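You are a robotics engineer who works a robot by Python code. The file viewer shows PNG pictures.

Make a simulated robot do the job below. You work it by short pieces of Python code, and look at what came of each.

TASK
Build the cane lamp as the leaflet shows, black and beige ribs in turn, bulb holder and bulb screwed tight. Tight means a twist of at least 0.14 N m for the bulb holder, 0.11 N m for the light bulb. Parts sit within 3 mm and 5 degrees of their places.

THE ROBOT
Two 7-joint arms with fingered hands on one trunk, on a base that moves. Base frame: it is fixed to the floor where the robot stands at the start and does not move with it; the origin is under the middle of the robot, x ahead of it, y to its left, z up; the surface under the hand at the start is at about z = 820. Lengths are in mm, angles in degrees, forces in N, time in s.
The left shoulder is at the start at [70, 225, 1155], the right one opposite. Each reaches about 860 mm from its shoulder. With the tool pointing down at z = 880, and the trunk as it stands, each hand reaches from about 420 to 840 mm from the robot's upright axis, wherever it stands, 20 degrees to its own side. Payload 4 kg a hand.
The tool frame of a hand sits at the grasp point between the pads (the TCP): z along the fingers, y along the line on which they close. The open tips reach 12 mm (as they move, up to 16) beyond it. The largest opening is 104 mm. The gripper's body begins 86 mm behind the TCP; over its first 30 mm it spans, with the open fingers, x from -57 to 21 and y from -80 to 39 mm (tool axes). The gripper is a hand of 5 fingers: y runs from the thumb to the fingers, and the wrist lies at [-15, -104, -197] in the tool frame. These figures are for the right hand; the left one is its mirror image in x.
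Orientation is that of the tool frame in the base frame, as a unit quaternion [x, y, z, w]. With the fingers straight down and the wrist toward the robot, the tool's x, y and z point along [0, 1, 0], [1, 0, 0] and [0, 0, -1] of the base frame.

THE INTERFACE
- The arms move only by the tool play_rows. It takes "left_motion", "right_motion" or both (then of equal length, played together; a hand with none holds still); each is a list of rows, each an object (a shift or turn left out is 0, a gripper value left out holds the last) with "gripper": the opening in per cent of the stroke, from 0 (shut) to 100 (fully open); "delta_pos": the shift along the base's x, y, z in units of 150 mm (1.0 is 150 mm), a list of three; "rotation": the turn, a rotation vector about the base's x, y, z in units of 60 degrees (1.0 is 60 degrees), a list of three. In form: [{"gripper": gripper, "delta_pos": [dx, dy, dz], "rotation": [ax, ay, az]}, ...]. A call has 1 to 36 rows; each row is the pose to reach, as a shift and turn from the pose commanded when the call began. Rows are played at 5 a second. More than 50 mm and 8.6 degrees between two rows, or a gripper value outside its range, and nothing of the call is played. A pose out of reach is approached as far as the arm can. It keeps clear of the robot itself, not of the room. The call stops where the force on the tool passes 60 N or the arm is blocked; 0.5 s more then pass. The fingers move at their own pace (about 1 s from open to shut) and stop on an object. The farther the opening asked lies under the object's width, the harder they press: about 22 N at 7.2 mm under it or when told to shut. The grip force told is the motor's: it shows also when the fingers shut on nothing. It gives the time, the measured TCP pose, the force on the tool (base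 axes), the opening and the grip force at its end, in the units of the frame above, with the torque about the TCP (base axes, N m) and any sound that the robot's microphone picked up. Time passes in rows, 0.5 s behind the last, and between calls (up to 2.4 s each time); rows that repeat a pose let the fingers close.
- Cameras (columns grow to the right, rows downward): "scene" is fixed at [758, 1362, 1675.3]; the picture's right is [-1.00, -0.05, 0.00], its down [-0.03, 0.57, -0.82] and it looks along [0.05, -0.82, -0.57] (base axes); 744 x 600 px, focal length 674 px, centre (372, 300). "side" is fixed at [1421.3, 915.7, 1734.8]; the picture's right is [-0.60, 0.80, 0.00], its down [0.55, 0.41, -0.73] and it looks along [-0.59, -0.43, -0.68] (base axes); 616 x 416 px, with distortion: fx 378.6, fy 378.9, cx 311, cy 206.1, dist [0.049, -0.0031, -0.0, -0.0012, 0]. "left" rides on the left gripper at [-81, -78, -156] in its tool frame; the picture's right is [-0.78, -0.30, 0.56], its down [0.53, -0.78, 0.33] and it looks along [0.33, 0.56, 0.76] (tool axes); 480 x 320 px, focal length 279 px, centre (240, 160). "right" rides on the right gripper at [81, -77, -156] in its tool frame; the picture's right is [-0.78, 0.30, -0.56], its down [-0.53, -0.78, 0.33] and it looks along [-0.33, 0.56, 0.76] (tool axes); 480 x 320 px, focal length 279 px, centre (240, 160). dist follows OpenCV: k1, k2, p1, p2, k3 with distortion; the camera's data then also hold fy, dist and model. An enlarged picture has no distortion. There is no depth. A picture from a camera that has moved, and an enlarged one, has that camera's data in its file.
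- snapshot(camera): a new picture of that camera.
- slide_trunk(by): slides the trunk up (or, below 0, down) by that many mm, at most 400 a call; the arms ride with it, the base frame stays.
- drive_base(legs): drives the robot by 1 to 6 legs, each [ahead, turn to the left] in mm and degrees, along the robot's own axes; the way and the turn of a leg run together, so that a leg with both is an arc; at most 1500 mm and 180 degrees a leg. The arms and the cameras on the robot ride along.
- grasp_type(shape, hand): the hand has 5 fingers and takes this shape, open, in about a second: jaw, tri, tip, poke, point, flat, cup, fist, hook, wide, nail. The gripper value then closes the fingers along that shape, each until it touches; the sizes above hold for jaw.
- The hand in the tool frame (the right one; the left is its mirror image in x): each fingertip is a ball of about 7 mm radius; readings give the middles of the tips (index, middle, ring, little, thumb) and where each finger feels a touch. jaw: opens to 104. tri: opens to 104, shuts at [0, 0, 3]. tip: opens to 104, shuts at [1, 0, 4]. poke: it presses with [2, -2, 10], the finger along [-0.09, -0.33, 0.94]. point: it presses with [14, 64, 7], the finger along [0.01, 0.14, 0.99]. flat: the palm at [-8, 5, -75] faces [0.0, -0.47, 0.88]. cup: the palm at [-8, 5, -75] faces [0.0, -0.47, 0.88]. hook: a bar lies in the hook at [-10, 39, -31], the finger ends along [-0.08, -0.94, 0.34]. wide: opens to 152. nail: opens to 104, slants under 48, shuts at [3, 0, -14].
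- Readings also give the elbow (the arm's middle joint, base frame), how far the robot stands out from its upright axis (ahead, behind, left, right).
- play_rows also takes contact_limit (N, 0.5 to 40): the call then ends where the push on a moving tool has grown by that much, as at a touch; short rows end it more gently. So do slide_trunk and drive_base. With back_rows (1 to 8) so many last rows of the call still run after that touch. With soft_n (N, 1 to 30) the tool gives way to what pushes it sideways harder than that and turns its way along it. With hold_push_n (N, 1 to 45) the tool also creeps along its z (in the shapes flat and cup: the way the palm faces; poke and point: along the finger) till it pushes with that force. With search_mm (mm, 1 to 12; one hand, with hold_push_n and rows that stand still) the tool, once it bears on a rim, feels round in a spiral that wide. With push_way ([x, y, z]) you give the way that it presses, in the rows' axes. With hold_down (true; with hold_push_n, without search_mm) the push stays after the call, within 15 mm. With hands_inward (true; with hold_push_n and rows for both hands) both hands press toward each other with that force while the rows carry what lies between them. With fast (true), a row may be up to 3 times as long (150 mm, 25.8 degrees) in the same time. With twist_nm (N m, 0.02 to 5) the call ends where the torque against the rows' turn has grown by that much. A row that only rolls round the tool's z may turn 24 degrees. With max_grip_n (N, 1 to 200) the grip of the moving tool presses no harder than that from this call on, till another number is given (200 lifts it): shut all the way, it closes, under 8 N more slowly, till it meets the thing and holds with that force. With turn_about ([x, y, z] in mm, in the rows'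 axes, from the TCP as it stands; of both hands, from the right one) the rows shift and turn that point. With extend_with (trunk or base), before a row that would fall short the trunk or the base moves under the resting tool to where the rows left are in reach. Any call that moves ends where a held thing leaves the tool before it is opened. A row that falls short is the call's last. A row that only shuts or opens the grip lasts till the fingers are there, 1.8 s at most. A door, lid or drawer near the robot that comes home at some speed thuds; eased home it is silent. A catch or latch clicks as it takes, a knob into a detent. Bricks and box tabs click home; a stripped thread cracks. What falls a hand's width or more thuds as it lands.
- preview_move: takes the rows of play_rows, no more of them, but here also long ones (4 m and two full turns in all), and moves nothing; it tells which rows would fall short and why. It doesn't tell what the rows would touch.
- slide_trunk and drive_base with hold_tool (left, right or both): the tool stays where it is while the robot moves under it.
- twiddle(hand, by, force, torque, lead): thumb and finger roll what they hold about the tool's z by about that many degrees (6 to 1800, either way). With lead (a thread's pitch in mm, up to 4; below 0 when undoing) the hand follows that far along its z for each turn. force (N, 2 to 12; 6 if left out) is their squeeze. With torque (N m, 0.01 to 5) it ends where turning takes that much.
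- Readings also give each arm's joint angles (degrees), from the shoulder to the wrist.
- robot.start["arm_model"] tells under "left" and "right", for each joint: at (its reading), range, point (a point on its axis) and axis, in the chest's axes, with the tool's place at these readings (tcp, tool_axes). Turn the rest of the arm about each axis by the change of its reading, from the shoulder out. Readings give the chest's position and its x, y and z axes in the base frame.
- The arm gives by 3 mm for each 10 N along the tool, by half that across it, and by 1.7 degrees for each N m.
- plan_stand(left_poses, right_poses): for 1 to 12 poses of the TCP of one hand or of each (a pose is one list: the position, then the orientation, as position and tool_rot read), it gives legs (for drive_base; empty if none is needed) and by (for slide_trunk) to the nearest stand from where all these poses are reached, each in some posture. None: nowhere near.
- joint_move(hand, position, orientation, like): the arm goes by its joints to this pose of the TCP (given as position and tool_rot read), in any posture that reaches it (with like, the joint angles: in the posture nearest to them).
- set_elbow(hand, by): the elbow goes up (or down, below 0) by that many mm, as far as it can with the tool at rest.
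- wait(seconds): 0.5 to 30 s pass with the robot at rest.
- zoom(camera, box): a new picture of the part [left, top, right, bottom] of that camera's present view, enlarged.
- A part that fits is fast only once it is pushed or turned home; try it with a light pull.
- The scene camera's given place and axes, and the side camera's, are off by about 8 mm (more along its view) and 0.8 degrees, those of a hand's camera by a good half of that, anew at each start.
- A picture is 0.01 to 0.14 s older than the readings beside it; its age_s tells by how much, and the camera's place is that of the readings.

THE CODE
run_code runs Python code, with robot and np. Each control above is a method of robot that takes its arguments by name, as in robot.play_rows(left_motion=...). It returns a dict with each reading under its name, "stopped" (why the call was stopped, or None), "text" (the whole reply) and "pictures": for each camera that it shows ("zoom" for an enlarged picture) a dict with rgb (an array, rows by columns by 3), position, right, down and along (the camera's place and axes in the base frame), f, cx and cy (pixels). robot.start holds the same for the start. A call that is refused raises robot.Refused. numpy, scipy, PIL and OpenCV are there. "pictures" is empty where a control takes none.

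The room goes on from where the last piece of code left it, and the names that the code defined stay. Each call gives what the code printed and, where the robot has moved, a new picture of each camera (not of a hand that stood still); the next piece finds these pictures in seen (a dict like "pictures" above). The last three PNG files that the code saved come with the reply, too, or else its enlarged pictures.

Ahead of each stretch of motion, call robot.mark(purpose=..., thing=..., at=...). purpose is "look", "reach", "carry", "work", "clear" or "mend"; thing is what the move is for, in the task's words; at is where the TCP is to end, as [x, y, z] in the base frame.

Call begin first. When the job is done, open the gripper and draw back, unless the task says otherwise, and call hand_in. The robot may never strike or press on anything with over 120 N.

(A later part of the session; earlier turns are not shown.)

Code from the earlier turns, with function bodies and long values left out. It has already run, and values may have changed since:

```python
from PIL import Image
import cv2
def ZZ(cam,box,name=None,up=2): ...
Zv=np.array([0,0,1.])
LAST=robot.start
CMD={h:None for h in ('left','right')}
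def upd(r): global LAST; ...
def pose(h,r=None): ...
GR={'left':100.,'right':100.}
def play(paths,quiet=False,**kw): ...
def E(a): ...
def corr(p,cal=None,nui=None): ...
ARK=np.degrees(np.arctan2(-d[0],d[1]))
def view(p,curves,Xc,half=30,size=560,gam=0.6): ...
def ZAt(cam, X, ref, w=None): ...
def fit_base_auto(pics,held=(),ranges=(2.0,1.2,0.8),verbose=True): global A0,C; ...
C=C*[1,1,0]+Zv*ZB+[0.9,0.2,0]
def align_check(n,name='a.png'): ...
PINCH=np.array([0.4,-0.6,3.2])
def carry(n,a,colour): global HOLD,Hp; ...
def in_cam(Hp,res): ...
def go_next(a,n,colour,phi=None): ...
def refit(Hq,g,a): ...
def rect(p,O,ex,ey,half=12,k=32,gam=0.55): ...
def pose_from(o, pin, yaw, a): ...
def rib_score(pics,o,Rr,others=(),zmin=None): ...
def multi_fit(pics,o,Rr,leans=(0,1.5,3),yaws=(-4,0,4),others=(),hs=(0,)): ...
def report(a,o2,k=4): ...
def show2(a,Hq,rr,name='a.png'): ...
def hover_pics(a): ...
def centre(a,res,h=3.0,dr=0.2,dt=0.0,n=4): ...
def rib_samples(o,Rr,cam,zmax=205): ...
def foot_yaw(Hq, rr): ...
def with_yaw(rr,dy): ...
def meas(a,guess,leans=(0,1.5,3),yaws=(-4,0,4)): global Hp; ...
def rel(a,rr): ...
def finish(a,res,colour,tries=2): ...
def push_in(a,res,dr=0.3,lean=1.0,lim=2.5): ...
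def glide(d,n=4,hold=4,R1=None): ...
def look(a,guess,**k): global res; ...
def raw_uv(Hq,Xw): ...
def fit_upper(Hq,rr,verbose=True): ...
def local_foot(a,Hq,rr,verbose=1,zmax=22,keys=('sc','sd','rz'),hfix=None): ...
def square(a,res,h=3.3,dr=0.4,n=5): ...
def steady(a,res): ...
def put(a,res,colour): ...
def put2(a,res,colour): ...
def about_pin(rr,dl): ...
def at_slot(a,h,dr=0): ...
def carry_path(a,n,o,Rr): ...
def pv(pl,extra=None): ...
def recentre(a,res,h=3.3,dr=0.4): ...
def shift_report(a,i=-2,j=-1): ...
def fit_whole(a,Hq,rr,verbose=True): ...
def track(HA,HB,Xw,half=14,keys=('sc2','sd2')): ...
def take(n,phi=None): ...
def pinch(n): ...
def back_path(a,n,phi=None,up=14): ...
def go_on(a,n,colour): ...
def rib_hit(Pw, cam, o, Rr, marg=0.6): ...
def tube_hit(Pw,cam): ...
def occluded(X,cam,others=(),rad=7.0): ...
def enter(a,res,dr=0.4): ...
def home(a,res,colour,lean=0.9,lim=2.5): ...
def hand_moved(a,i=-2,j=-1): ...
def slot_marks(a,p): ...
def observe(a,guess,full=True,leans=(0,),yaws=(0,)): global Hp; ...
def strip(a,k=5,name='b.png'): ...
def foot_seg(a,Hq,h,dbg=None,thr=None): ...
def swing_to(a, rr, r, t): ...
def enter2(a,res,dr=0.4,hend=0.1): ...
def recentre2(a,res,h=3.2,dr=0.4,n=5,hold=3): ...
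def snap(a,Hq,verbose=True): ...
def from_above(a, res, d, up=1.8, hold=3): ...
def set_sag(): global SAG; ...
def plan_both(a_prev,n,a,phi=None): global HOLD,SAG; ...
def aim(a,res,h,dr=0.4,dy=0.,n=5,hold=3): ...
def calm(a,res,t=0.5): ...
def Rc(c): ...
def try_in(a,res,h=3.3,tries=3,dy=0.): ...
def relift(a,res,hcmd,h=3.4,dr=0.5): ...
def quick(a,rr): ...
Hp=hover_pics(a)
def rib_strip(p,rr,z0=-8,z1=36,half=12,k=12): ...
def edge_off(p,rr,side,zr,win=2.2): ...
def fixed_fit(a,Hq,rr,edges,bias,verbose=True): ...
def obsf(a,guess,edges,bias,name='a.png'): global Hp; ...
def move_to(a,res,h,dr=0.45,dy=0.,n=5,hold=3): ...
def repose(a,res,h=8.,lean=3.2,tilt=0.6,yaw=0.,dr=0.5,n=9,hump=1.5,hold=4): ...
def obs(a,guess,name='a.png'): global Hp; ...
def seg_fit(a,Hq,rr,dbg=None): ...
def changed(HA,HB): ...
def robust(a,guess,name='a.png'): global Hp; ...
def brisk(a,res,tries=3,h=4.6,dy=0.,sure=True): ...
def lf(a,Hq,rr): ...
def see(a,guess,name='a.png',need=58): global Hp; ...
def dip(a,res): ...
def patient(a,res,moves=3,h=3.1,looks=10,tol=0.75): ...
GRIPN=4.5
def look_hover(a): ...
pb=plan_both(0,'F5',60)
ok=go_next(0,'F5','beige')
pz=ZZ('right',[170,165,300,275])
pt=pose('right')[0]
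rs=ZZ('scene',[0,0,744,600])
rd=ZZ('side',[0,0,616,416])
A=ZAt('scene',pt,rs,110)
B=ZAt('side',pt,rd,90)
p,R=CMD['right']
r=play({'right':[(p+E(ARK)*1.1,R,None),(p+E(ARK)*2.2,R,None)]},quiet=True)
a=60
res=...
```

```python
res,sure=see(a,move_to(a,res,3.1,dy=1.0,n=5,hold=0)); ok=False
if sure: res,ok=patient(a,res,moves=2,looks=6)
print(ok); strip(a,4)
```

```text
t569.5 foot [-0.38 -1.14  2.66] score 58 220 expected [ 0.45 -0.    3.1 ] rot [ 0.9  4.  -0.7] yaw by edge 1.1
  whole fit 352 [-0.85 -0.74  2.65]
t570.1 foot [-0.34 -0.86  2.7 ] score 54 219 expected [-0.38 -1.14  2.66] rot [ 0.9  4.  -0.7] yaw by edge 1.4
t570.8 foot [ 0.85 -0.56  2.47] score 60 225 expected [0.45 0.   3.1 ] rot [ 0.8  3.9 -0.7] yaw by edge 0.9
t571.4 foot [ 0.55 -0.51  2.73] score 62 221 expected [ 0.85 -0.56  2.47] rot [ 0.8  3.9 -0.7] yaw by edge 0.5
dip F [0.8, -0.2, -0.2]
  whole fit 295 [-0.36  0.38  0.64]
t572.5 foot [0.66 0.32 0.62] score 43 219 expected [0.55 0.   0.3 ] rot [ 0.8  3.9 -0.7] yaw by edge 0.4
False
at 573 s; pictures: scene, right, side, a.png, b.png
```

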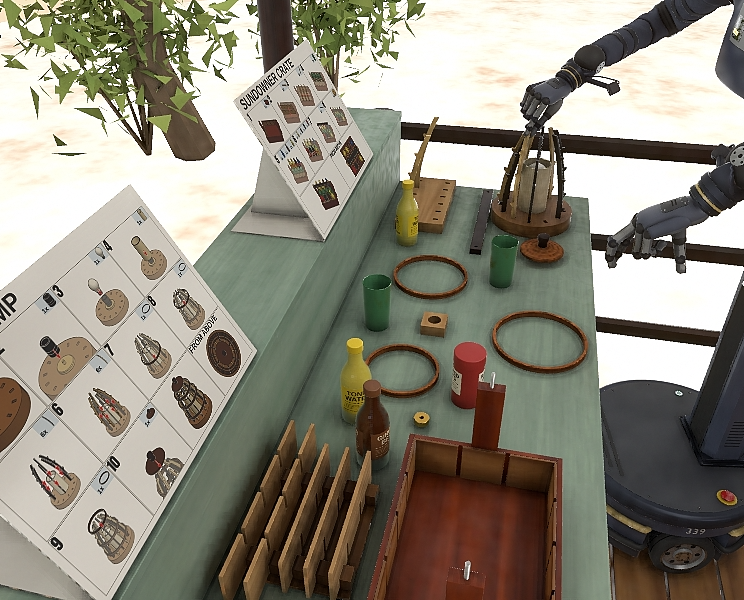

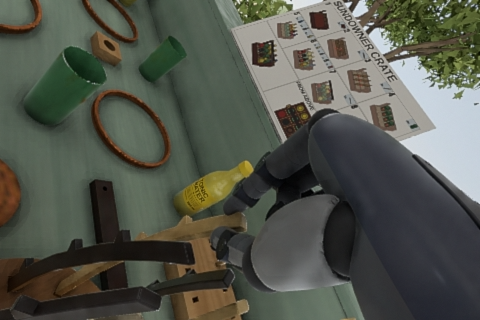

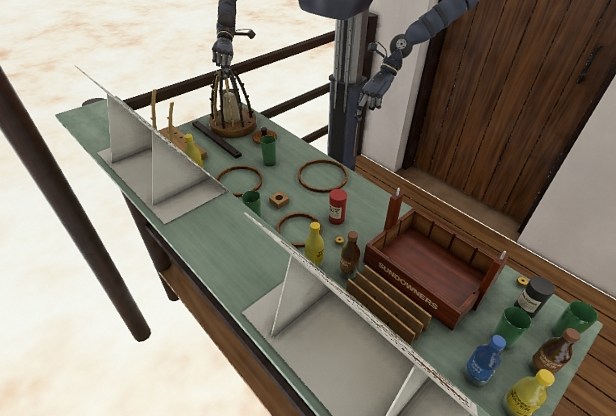

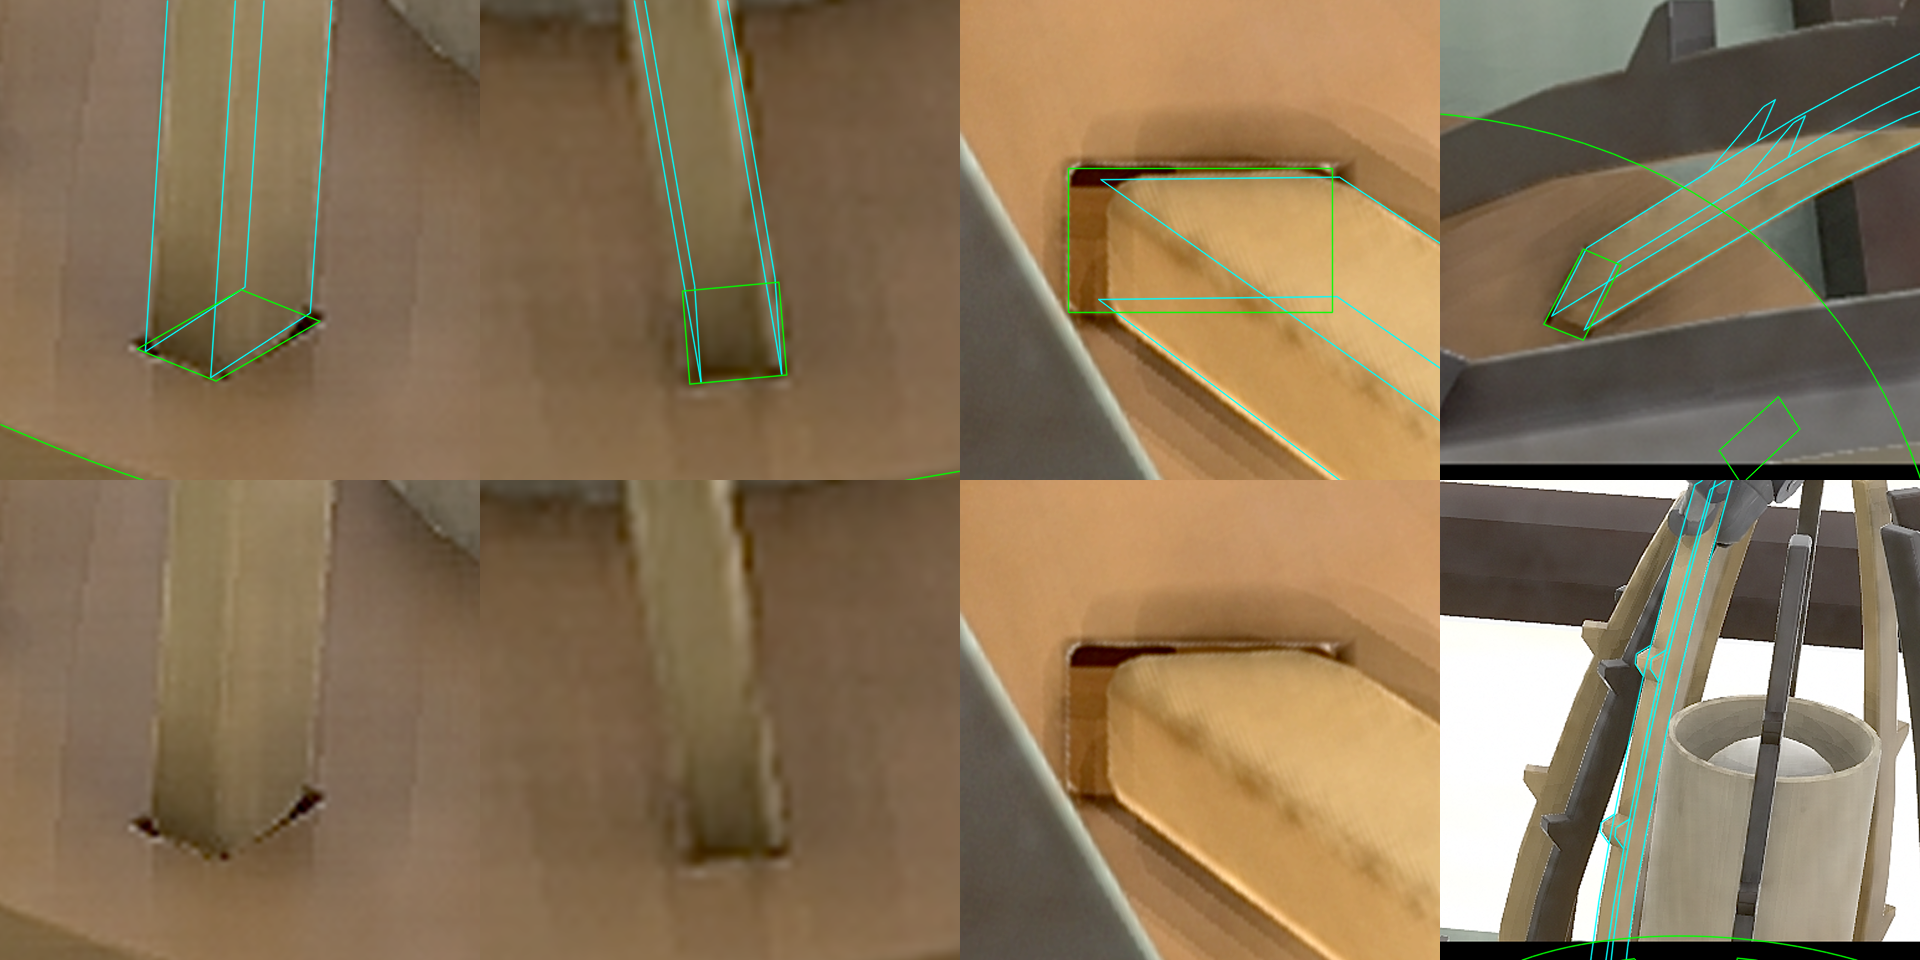

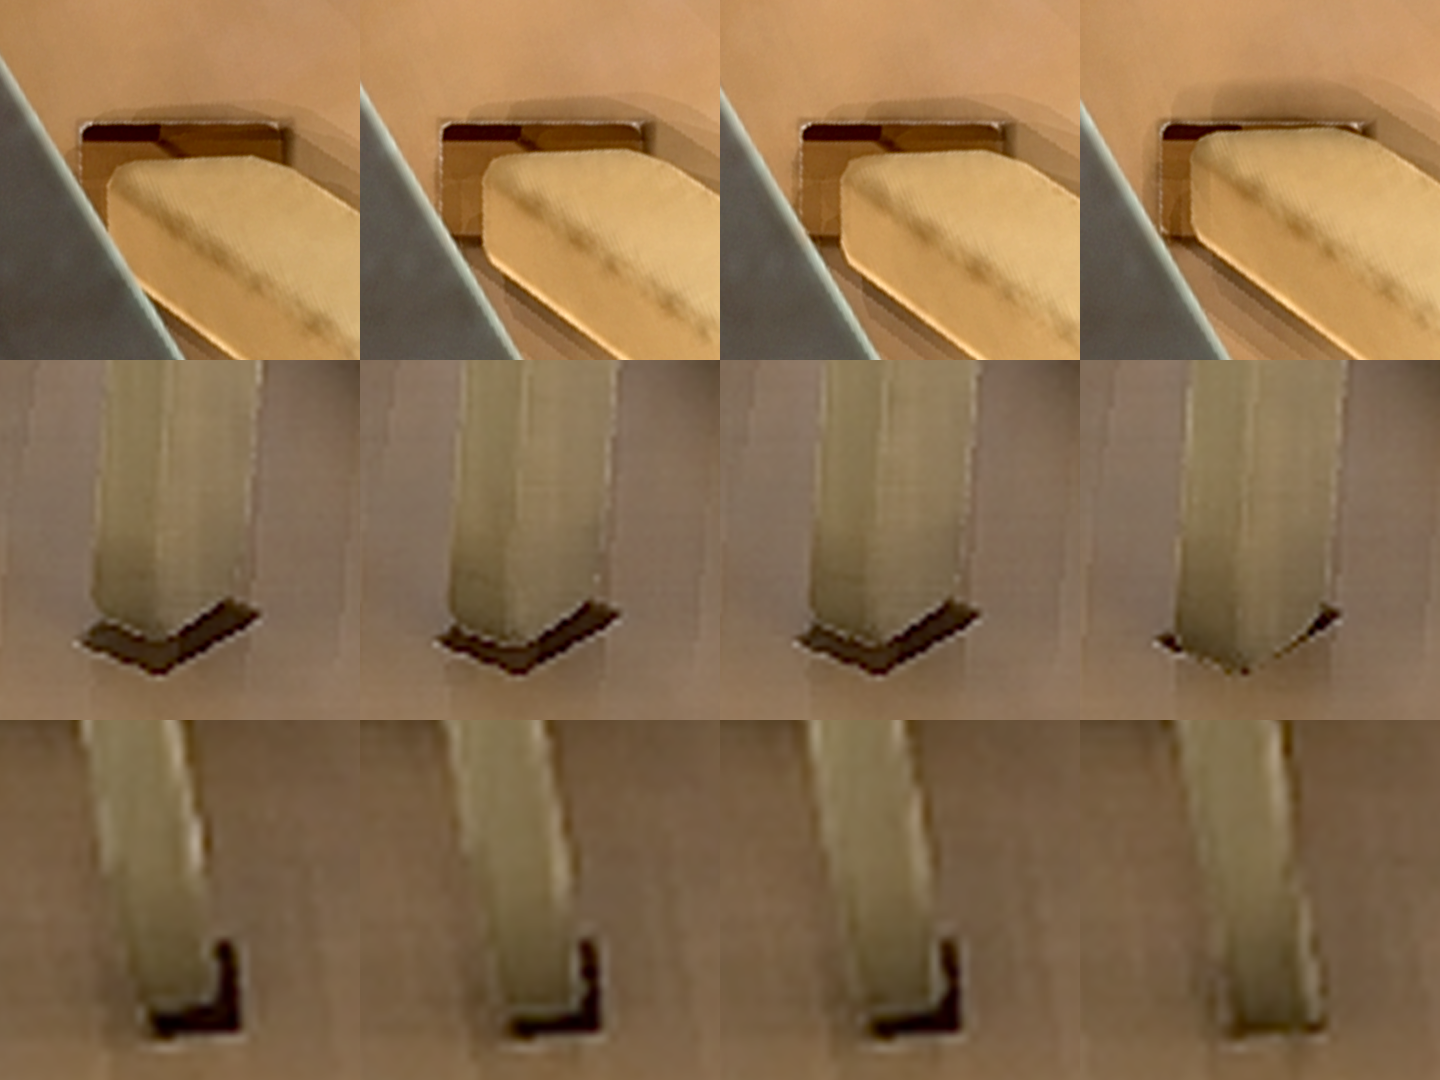

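```python
print(home(a,with_yaw(res,0.7),'beige'))
```

```text
STOPPED: stopped in row 15 (right hand): the force on the tool changed by as much as was asked; the commanded pose now lies on the row's line, as far along as the tool got
t576.0 right [ 452.8 -219.5 1056. ] err [0. 0. 0.] [0. 0. 0.] F [0.3, 0.2, -0.7] M [0.0, 0.01, 0.0] w 3.4 gf 5.2 q [ -8  62 -28 119  28 -10   5] elb [  68 -512 1267]
    right_touch: [[0.9, 6.0, 4.2], -, -, -, [-0.2, -5.9, 4.3]]
    right joints allow a turn about the tool's z of: [70.0, -10.0]
    stopped in row 15 (right hand): the force on the tool changed by as much as was asked; the commanded pose now lies on the row's line, as far along as the tool got
foot height by the readings -18.2
True
at 576 s; pictures: scene, right, side, b.png
```

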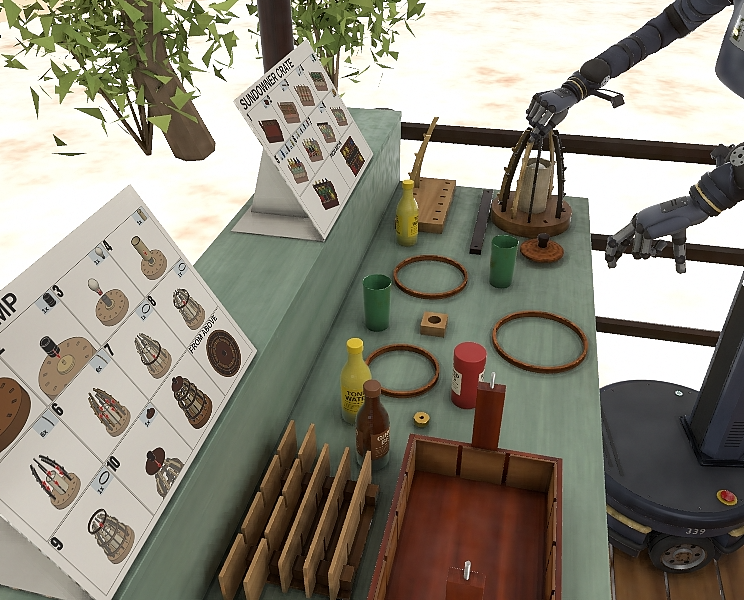

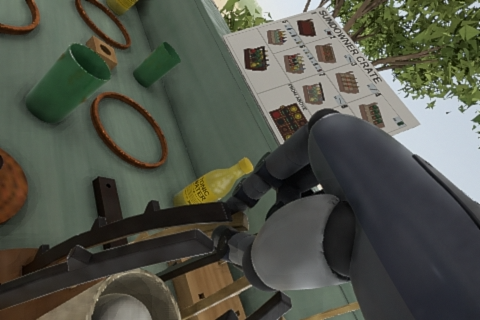

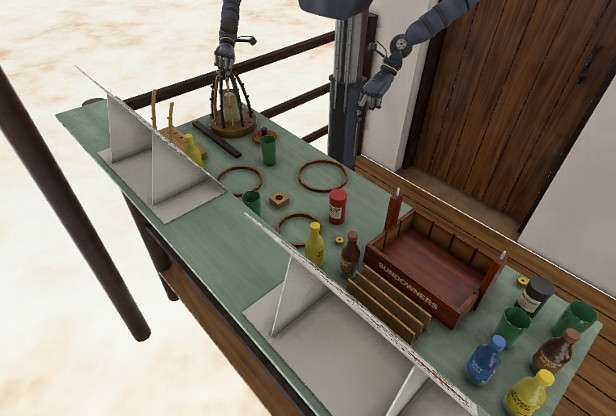

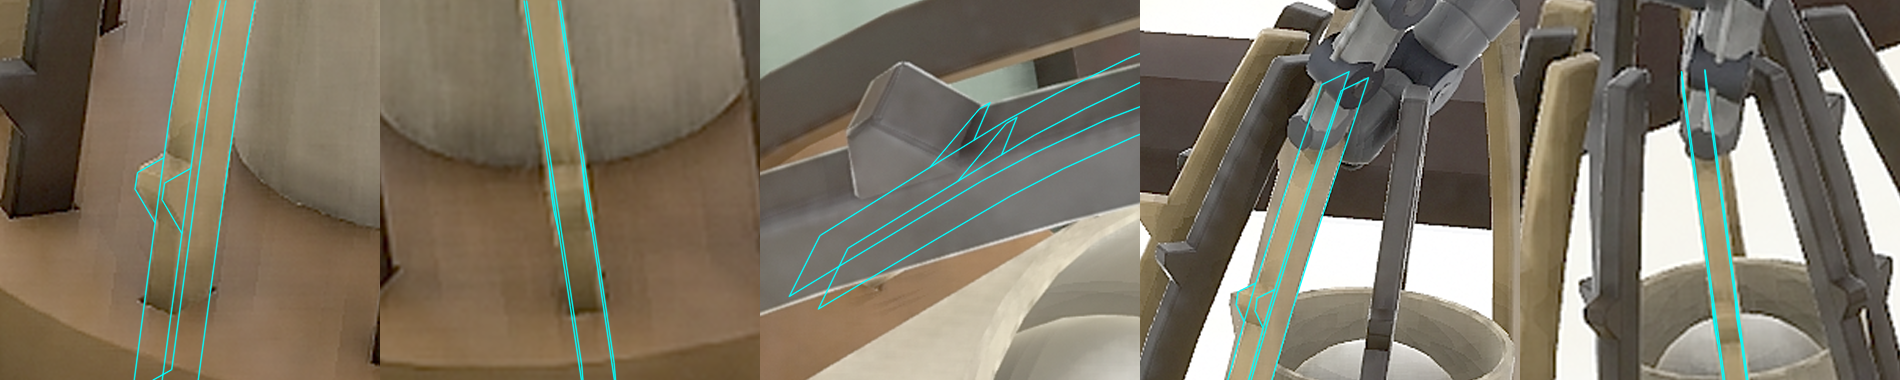

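```python
def pinch(n):
    pg,Rg=CMD['right']
    rel_=align_check(n,'c.png'); tg=Rg.T@E(ARK+90); e=(rel_-PINCH)@tg; ey_=rel_[1]+0.25
    if abs(e)>3 or abs(ey_)>3.5: print('OFF'); return None
    e=float(np.clip(e,-1.5,1.5)); ey_=float(np.clip(ey_,-0.9,1.2)); pl=[]
    if abs(e)>0.7 or abs(ey_)>0.8: pg=pg+E(ARK+90)*e+Rg[:,1]*ey_; pl=[(pg,Rg,GR['right'])]
    r=play({'right':pl+[(pg,Rg,0.)]},max_grip_n=GRIPN,quiet=True); t=r.get('right_touch'); print('touch',t,'w',r['right_grip_width'],'F',r['right_wrist_force'])
    if not t or t[0] is None or t[4] is None or not (9<t[0][1]-t[4][1]<15): print('BAD GRIP'); return None
    set_sag()
    Image.fromarray(cv2.resize(ZZ('right',[170,165,300,275])['rgb'],(720,480))).save('a.png')
    return True
pb=plan_both(60,'F4',120); print(pb[:2],pb[2].split('\n')[0])
ok=go_next(60,'F4','beige'); print(ok, LAST['right_grasp_force'])
```

```text
(10, (np.float64(35.77274167155664), np.float64(44.080707165931216))) every row is in reach
t581.1 right [ 675.4 -364.3 1077.1] err [ 0.41  0.95 -1.24] [-0.1  -0.08  0.32] F [0.2, 0.3, 0.0] M [0.0, 0.0, 0.01] w 30.5 gf 0.0 q [ 20  19  -8  87 -16 -47  26] elb [ 197 -329 1144]
    right joints allow a turn about the tool's z of: [160.0, -200.0]
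F4 cam [-3.26 -0.58  0.26 -0.05  0.87  0.12] | pinch point off by (radial,tang,z) [-0.38  0.54  0.27] [-0.33  0.5   0.27  0.01  0.01 -0.23]
true-cmd [ 0.03  0.04 -0.93] reading-cmd [ 0.41  0.95 -1.24]
rib pinch point in true tool [ 1.49 -1.51  3.67] sideways error 0.93 reading says 0.97
touch [[1.5, 7.7, 4.1], None, None, None, [0.0, -4.8, 3.6]] w 7.0 F [-0.9, 0.3, 0.2]
yc 1.4500000000000002 sag -0.5
True 4.9
at 584 s; pictures: scene, right, side, b.png, c.png, a.png
```

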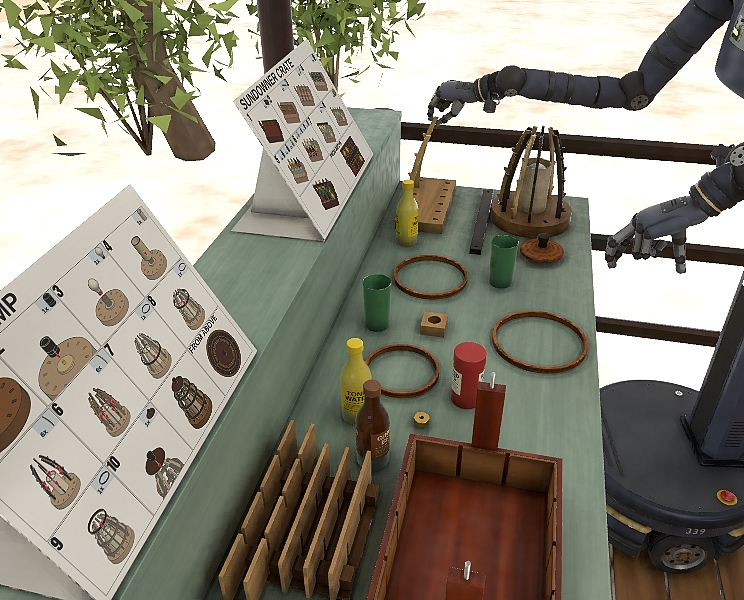

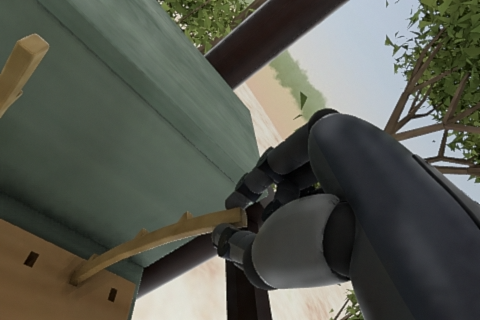

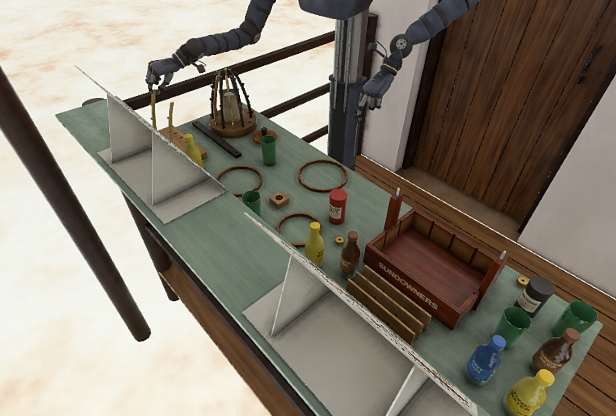

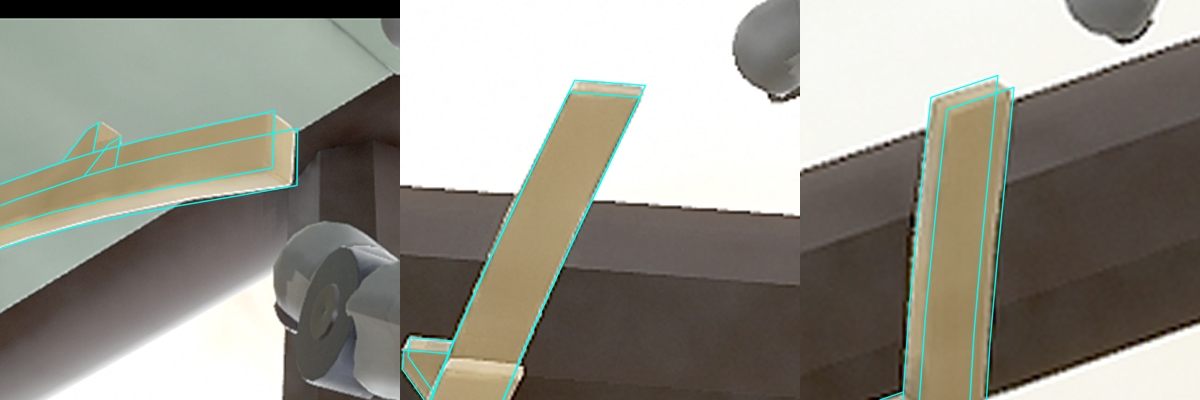

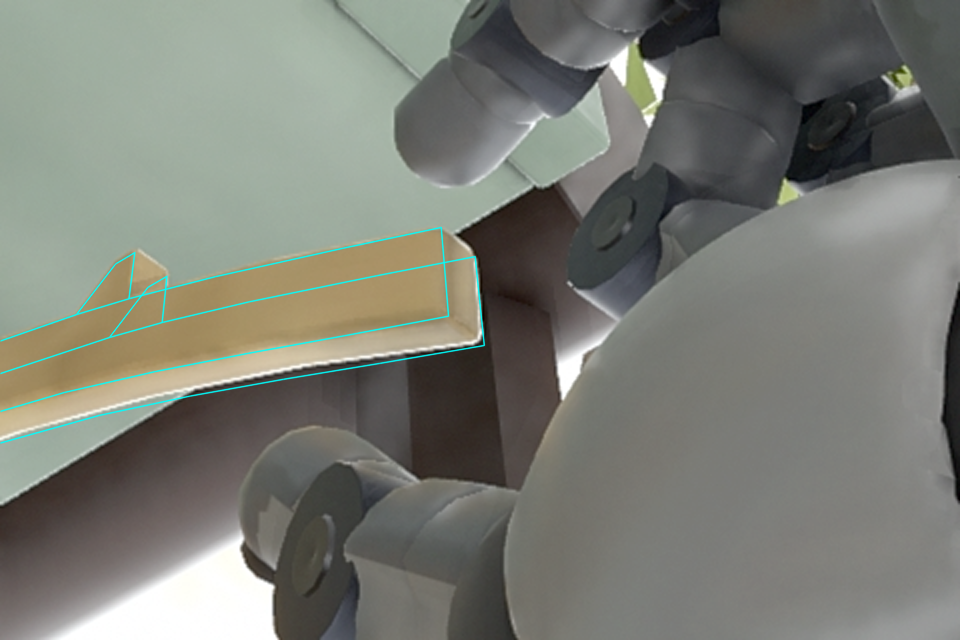

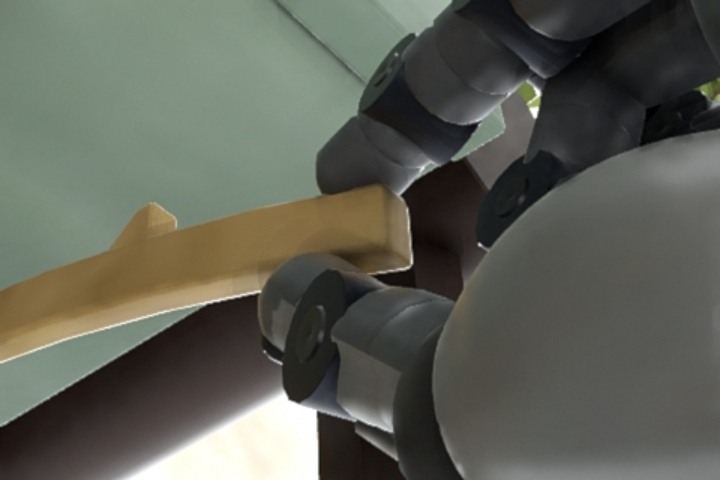

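```python
_fba=fit_base_auto
def fit_base_auto(*x,**k): pass
C=np.array([428.73,-250.0,C[2]]); A0=-12.45
a=120; res=carry('F4',a,'beige'); print(LAST['right_joint angles'])
```

```text
rows 35 gaps (np.float64(35.77259607521967), np.float64(42.576913375000814))
t591.9 right [ 410.1 -196.7 1081.9] err [-1.1  -0.86 -1.47] [ 0.37 -0.14  0.17] F [0.2, -0.4, 0.5] M [-0.01, -0.01, 0.0] w 4.8 gf 4.6 q [  22   59  -39  100  121  -66 -100] elb [ 154 -501 1267]
    right_touch: [[0.7, 8.3, 4.2], -, -, -, [1.4, -5.0, 3.6]]
    right joints allow a turn about the tool's z of: [60.0, -120.0]
cam [-0.3  -0.25 -0.07  0.04 -0.05  0.51] res 0.09 [10, 6]
snap [ 0.1 -0.2] [58. 67. 29.]
452 [-4.74  0.46  5.  ] [-0.08  5.34  1.33]
upper [(254, 4.88), (253, 4.89), (253, 4.88)] expected 5.67
LOCAL 71 [-4.44  0.42  5.18] ['scene n23 0.05', 'side n24 -0.05', 'right n15 0.01'] | others [0.42, 0.39, 0.42]
foot edges (shift,yaw,weight): [(-0.04, -1.2, 25.0), (0.16, -1.5, 25.0)]
rot [0.05 5.34 0.3 ]
[22.4, 58.9, -39.3, 100.0, 120.8, -66.0, -99.6]
at 593 s; pictures: scene, right, side, a.png
```

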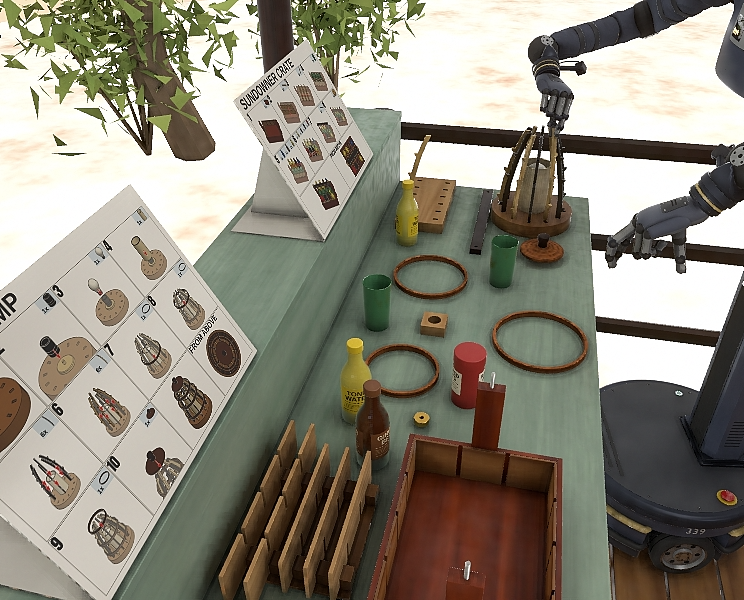

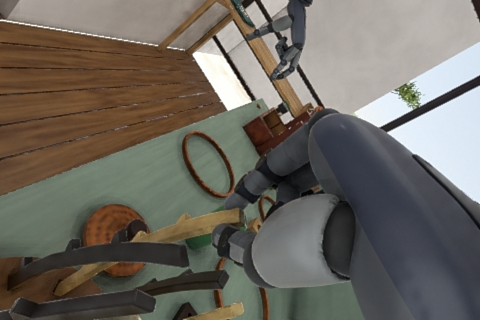

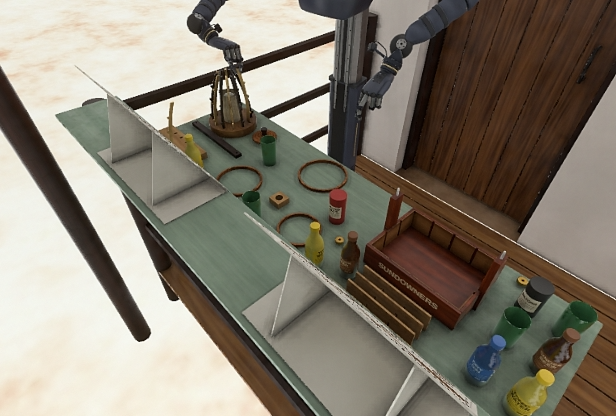

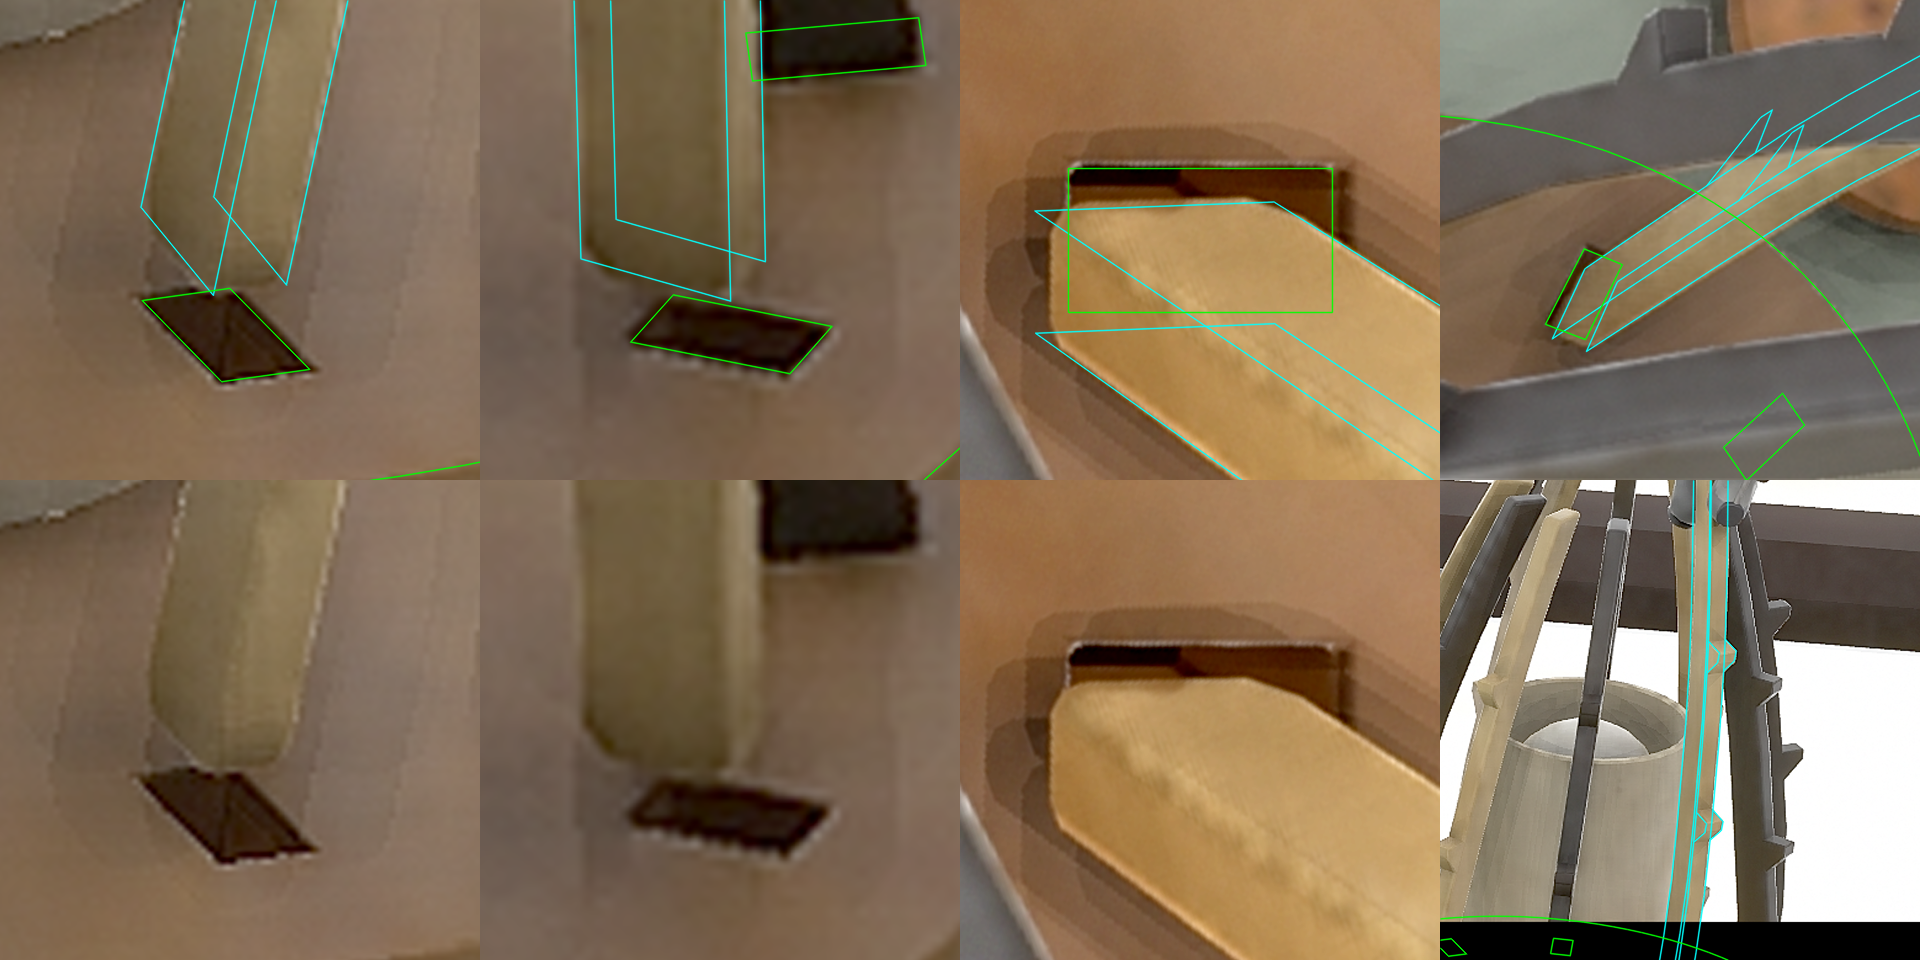

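```python
res,sure=see(a,move_to(a,res,3.3,n=5,hold=0)); ok=False
if sure: res,ok=patient(a,res,moves=2,looks=6)
print(ok); strip(a,4)
```

```text
t593.9 foot [ 0.43 -0.13  3.12] score 90 226 expected [0.45 0.   3.3 ] rot [0.  5.3 0.3] yaw by edge 0.2
t594.5 foot [0.96 0.32 2.93] score 91 222 expected [ 0.43 -0.13  3.12] rot [0.1 5.2 0.3] yaw by edge -0.8
t595.1 foot [0.8  0.05 3.12] score 91 215 expected [0.96 0.32 2.93] rot [0.1 5.3 0.3] yaw by edge -0.1
dip F [0.2, -0.6, 0.7]
t595.8 foot [ 0.64 -0.28  0.11] score 63 227 expected [ 0.7 -0.   0.3] rot [0.  5.3 0.3] yaw by edge -0.4
True
at 596 s; pictures: scene, right, side, a.png, b.png
```

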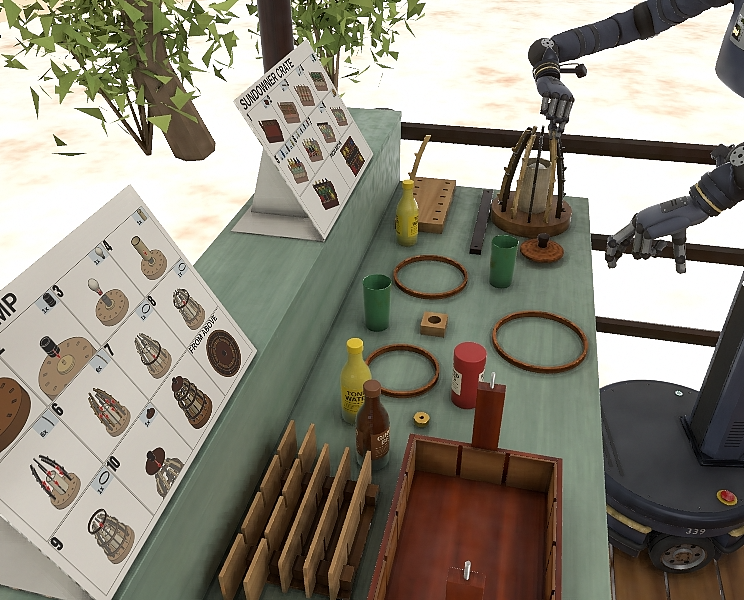

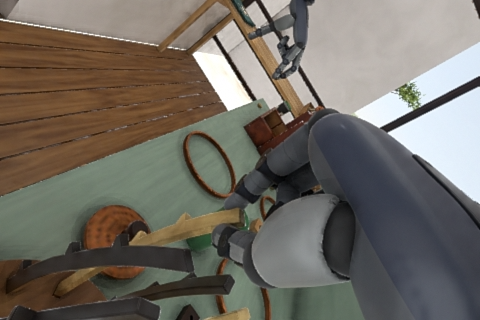

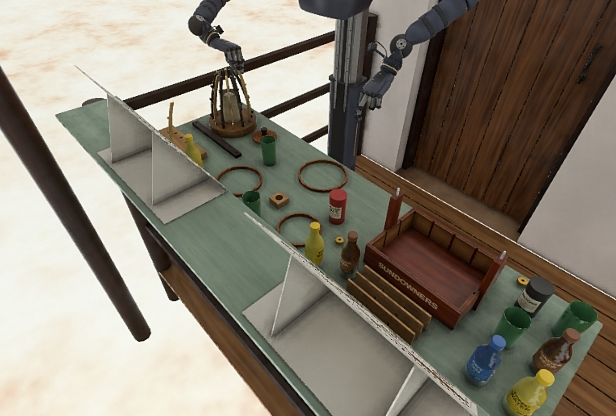

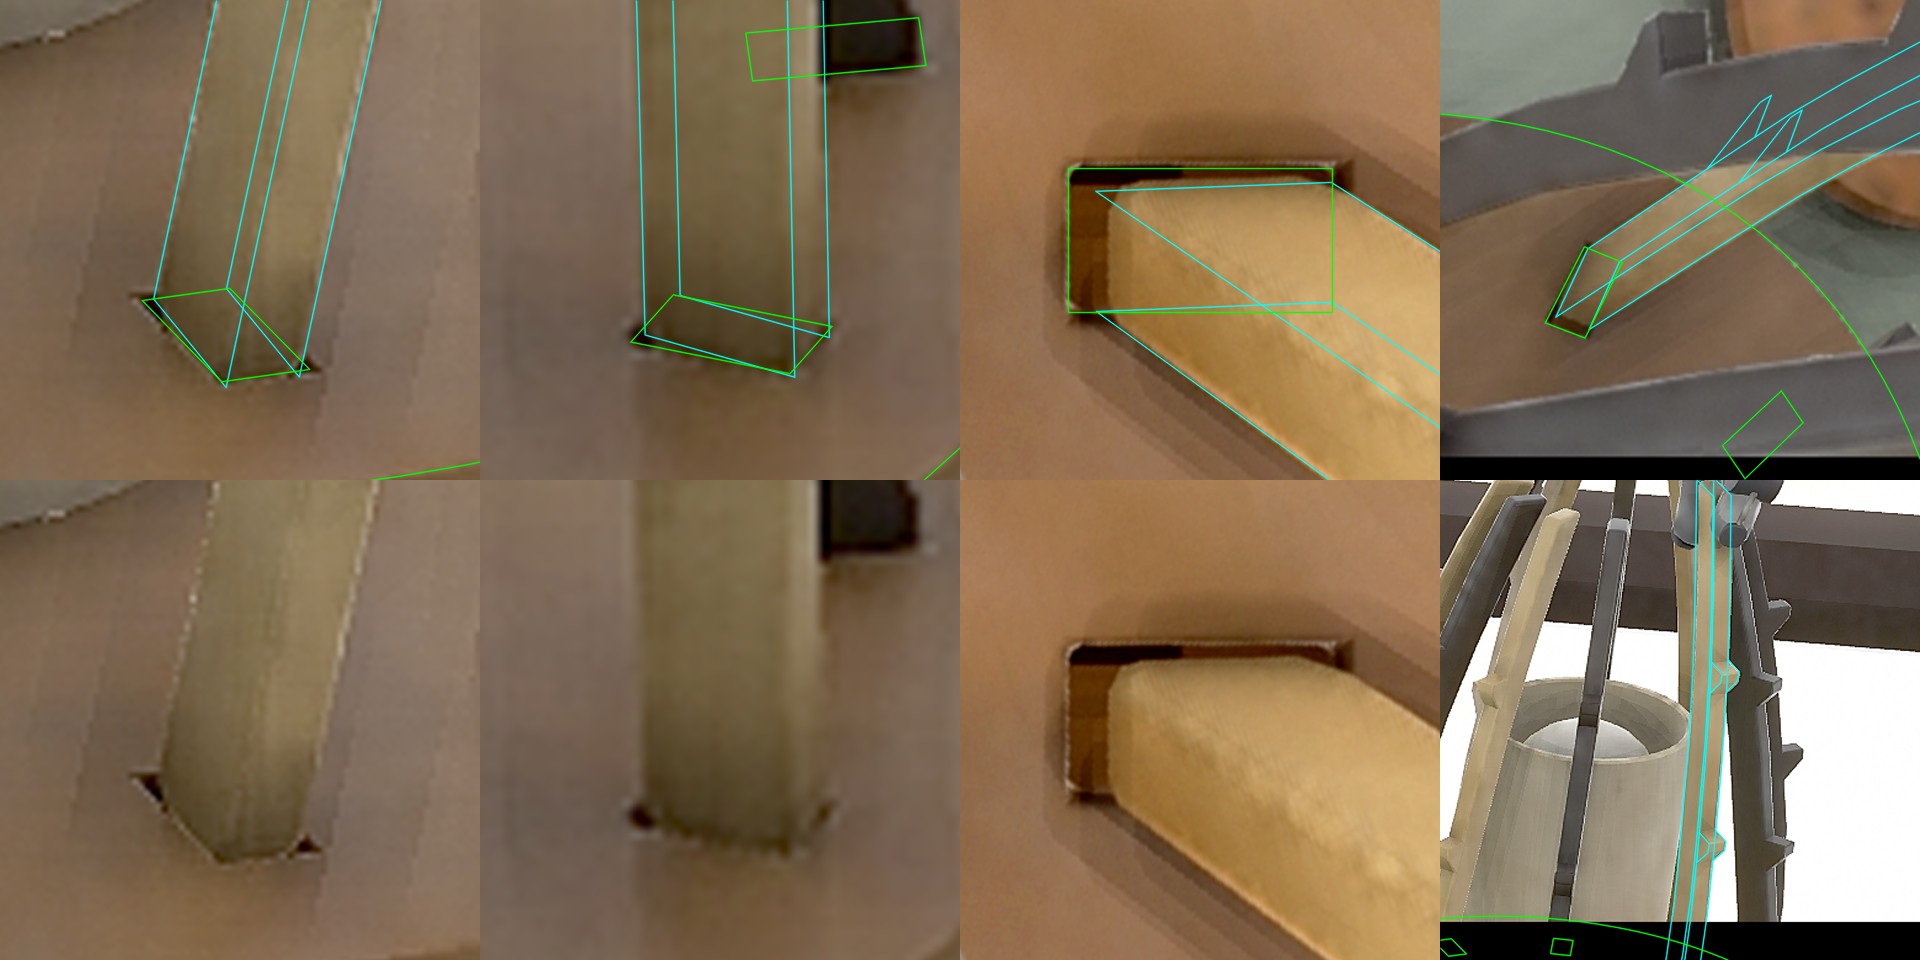

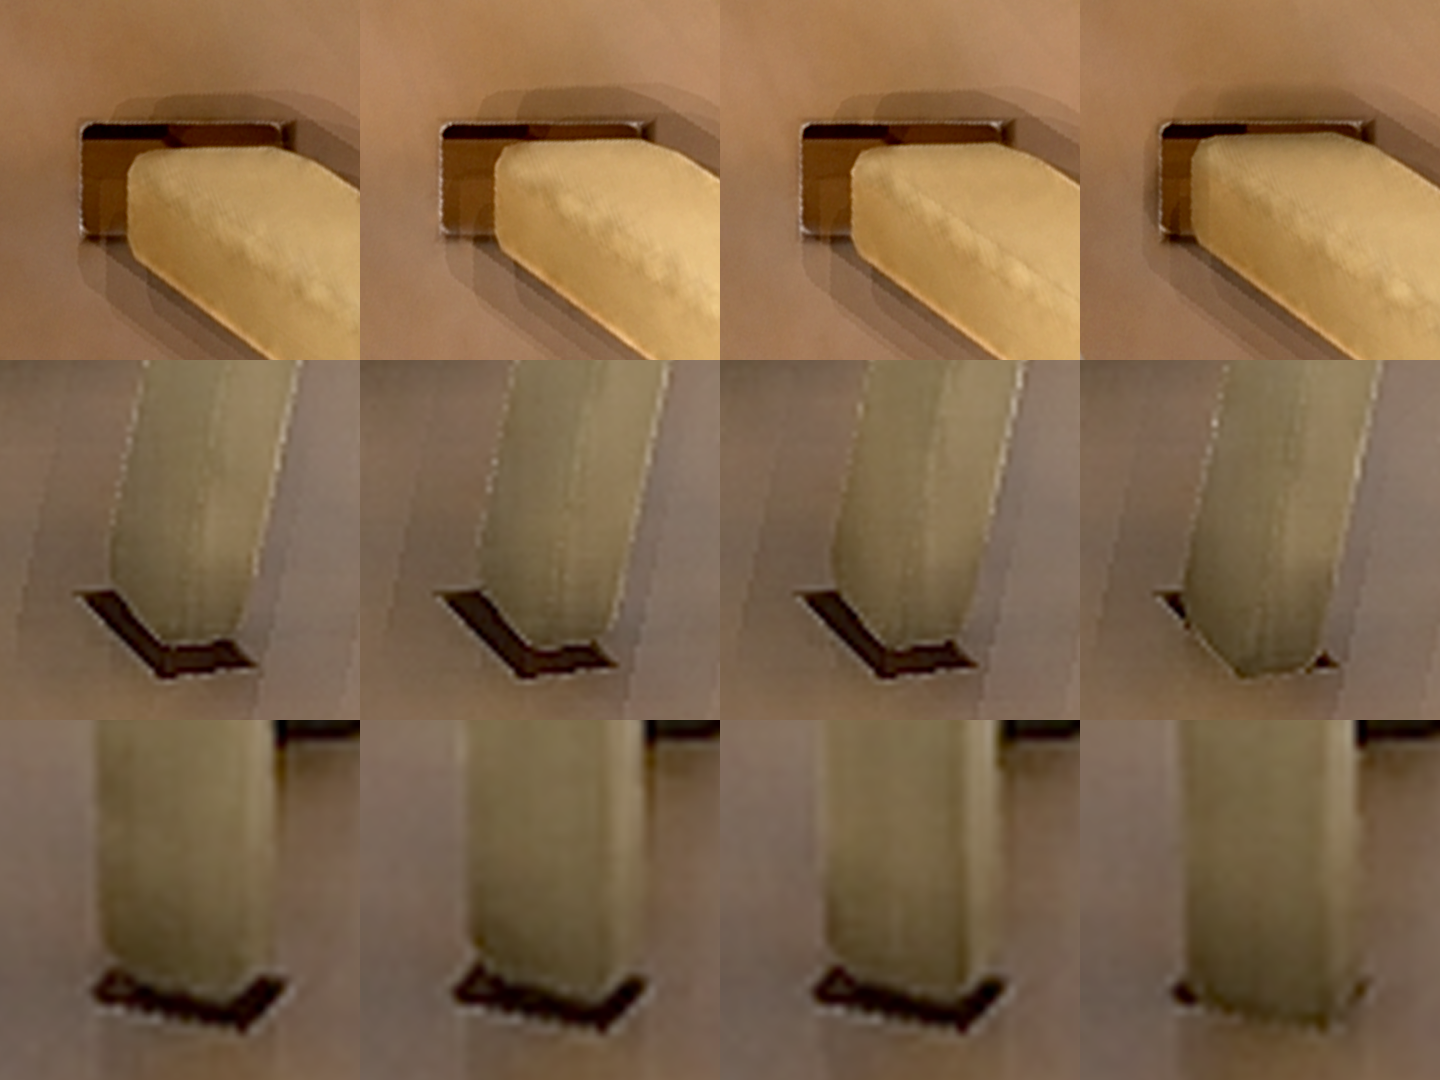

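```python
SHOT={}
SHOT['cap120']=ZAt('right',np.array([424,-64,850.]),Hp['ref'],130); SHOT['big120']=ZAt('right',np.array([481,281,825.]),Hp['ref'],120); corr(SHOT['cap120']); corr(SHOT['big120'])
print(home(a,res,'beige'))
Image.fromarray(np.hstack([SHOT['cap120']['rgb'],SHOT['big120']['rgb']])).save('c.png')
```

```text
STOPPED: stopped in row 15 (right hand): the force on the tool changed by as much as was asked; the commanded pose now lies on the row's line, as far along as the tool got
t599.3 right [ 418.  -215.7 1055.7] err [0. 0. 0.] [0. 0. 0.] F [0.3, 0.1, 1.3] M [0.01, 0.01, 0.04] w 4.7 gf 4.9 q [  20   55  -37   89  126  -72 -109] elb [ 152 -486 1254]
    right_touch: [[1.1, 7.6, 3.9], -, -, -, [0.2, -3.7, 4.5]]
    right joints allow a turn about the tool's z of: [70.0, -100.0]
    stopped in row 15 (right hand): the force on the tool changed by as much as was asked; the commanded pose now lies on the row's line, as far along as the tool got
foot height by the readings -19.3
True
at 599 s; pictures: scene, right, side, b.png, c.png
```

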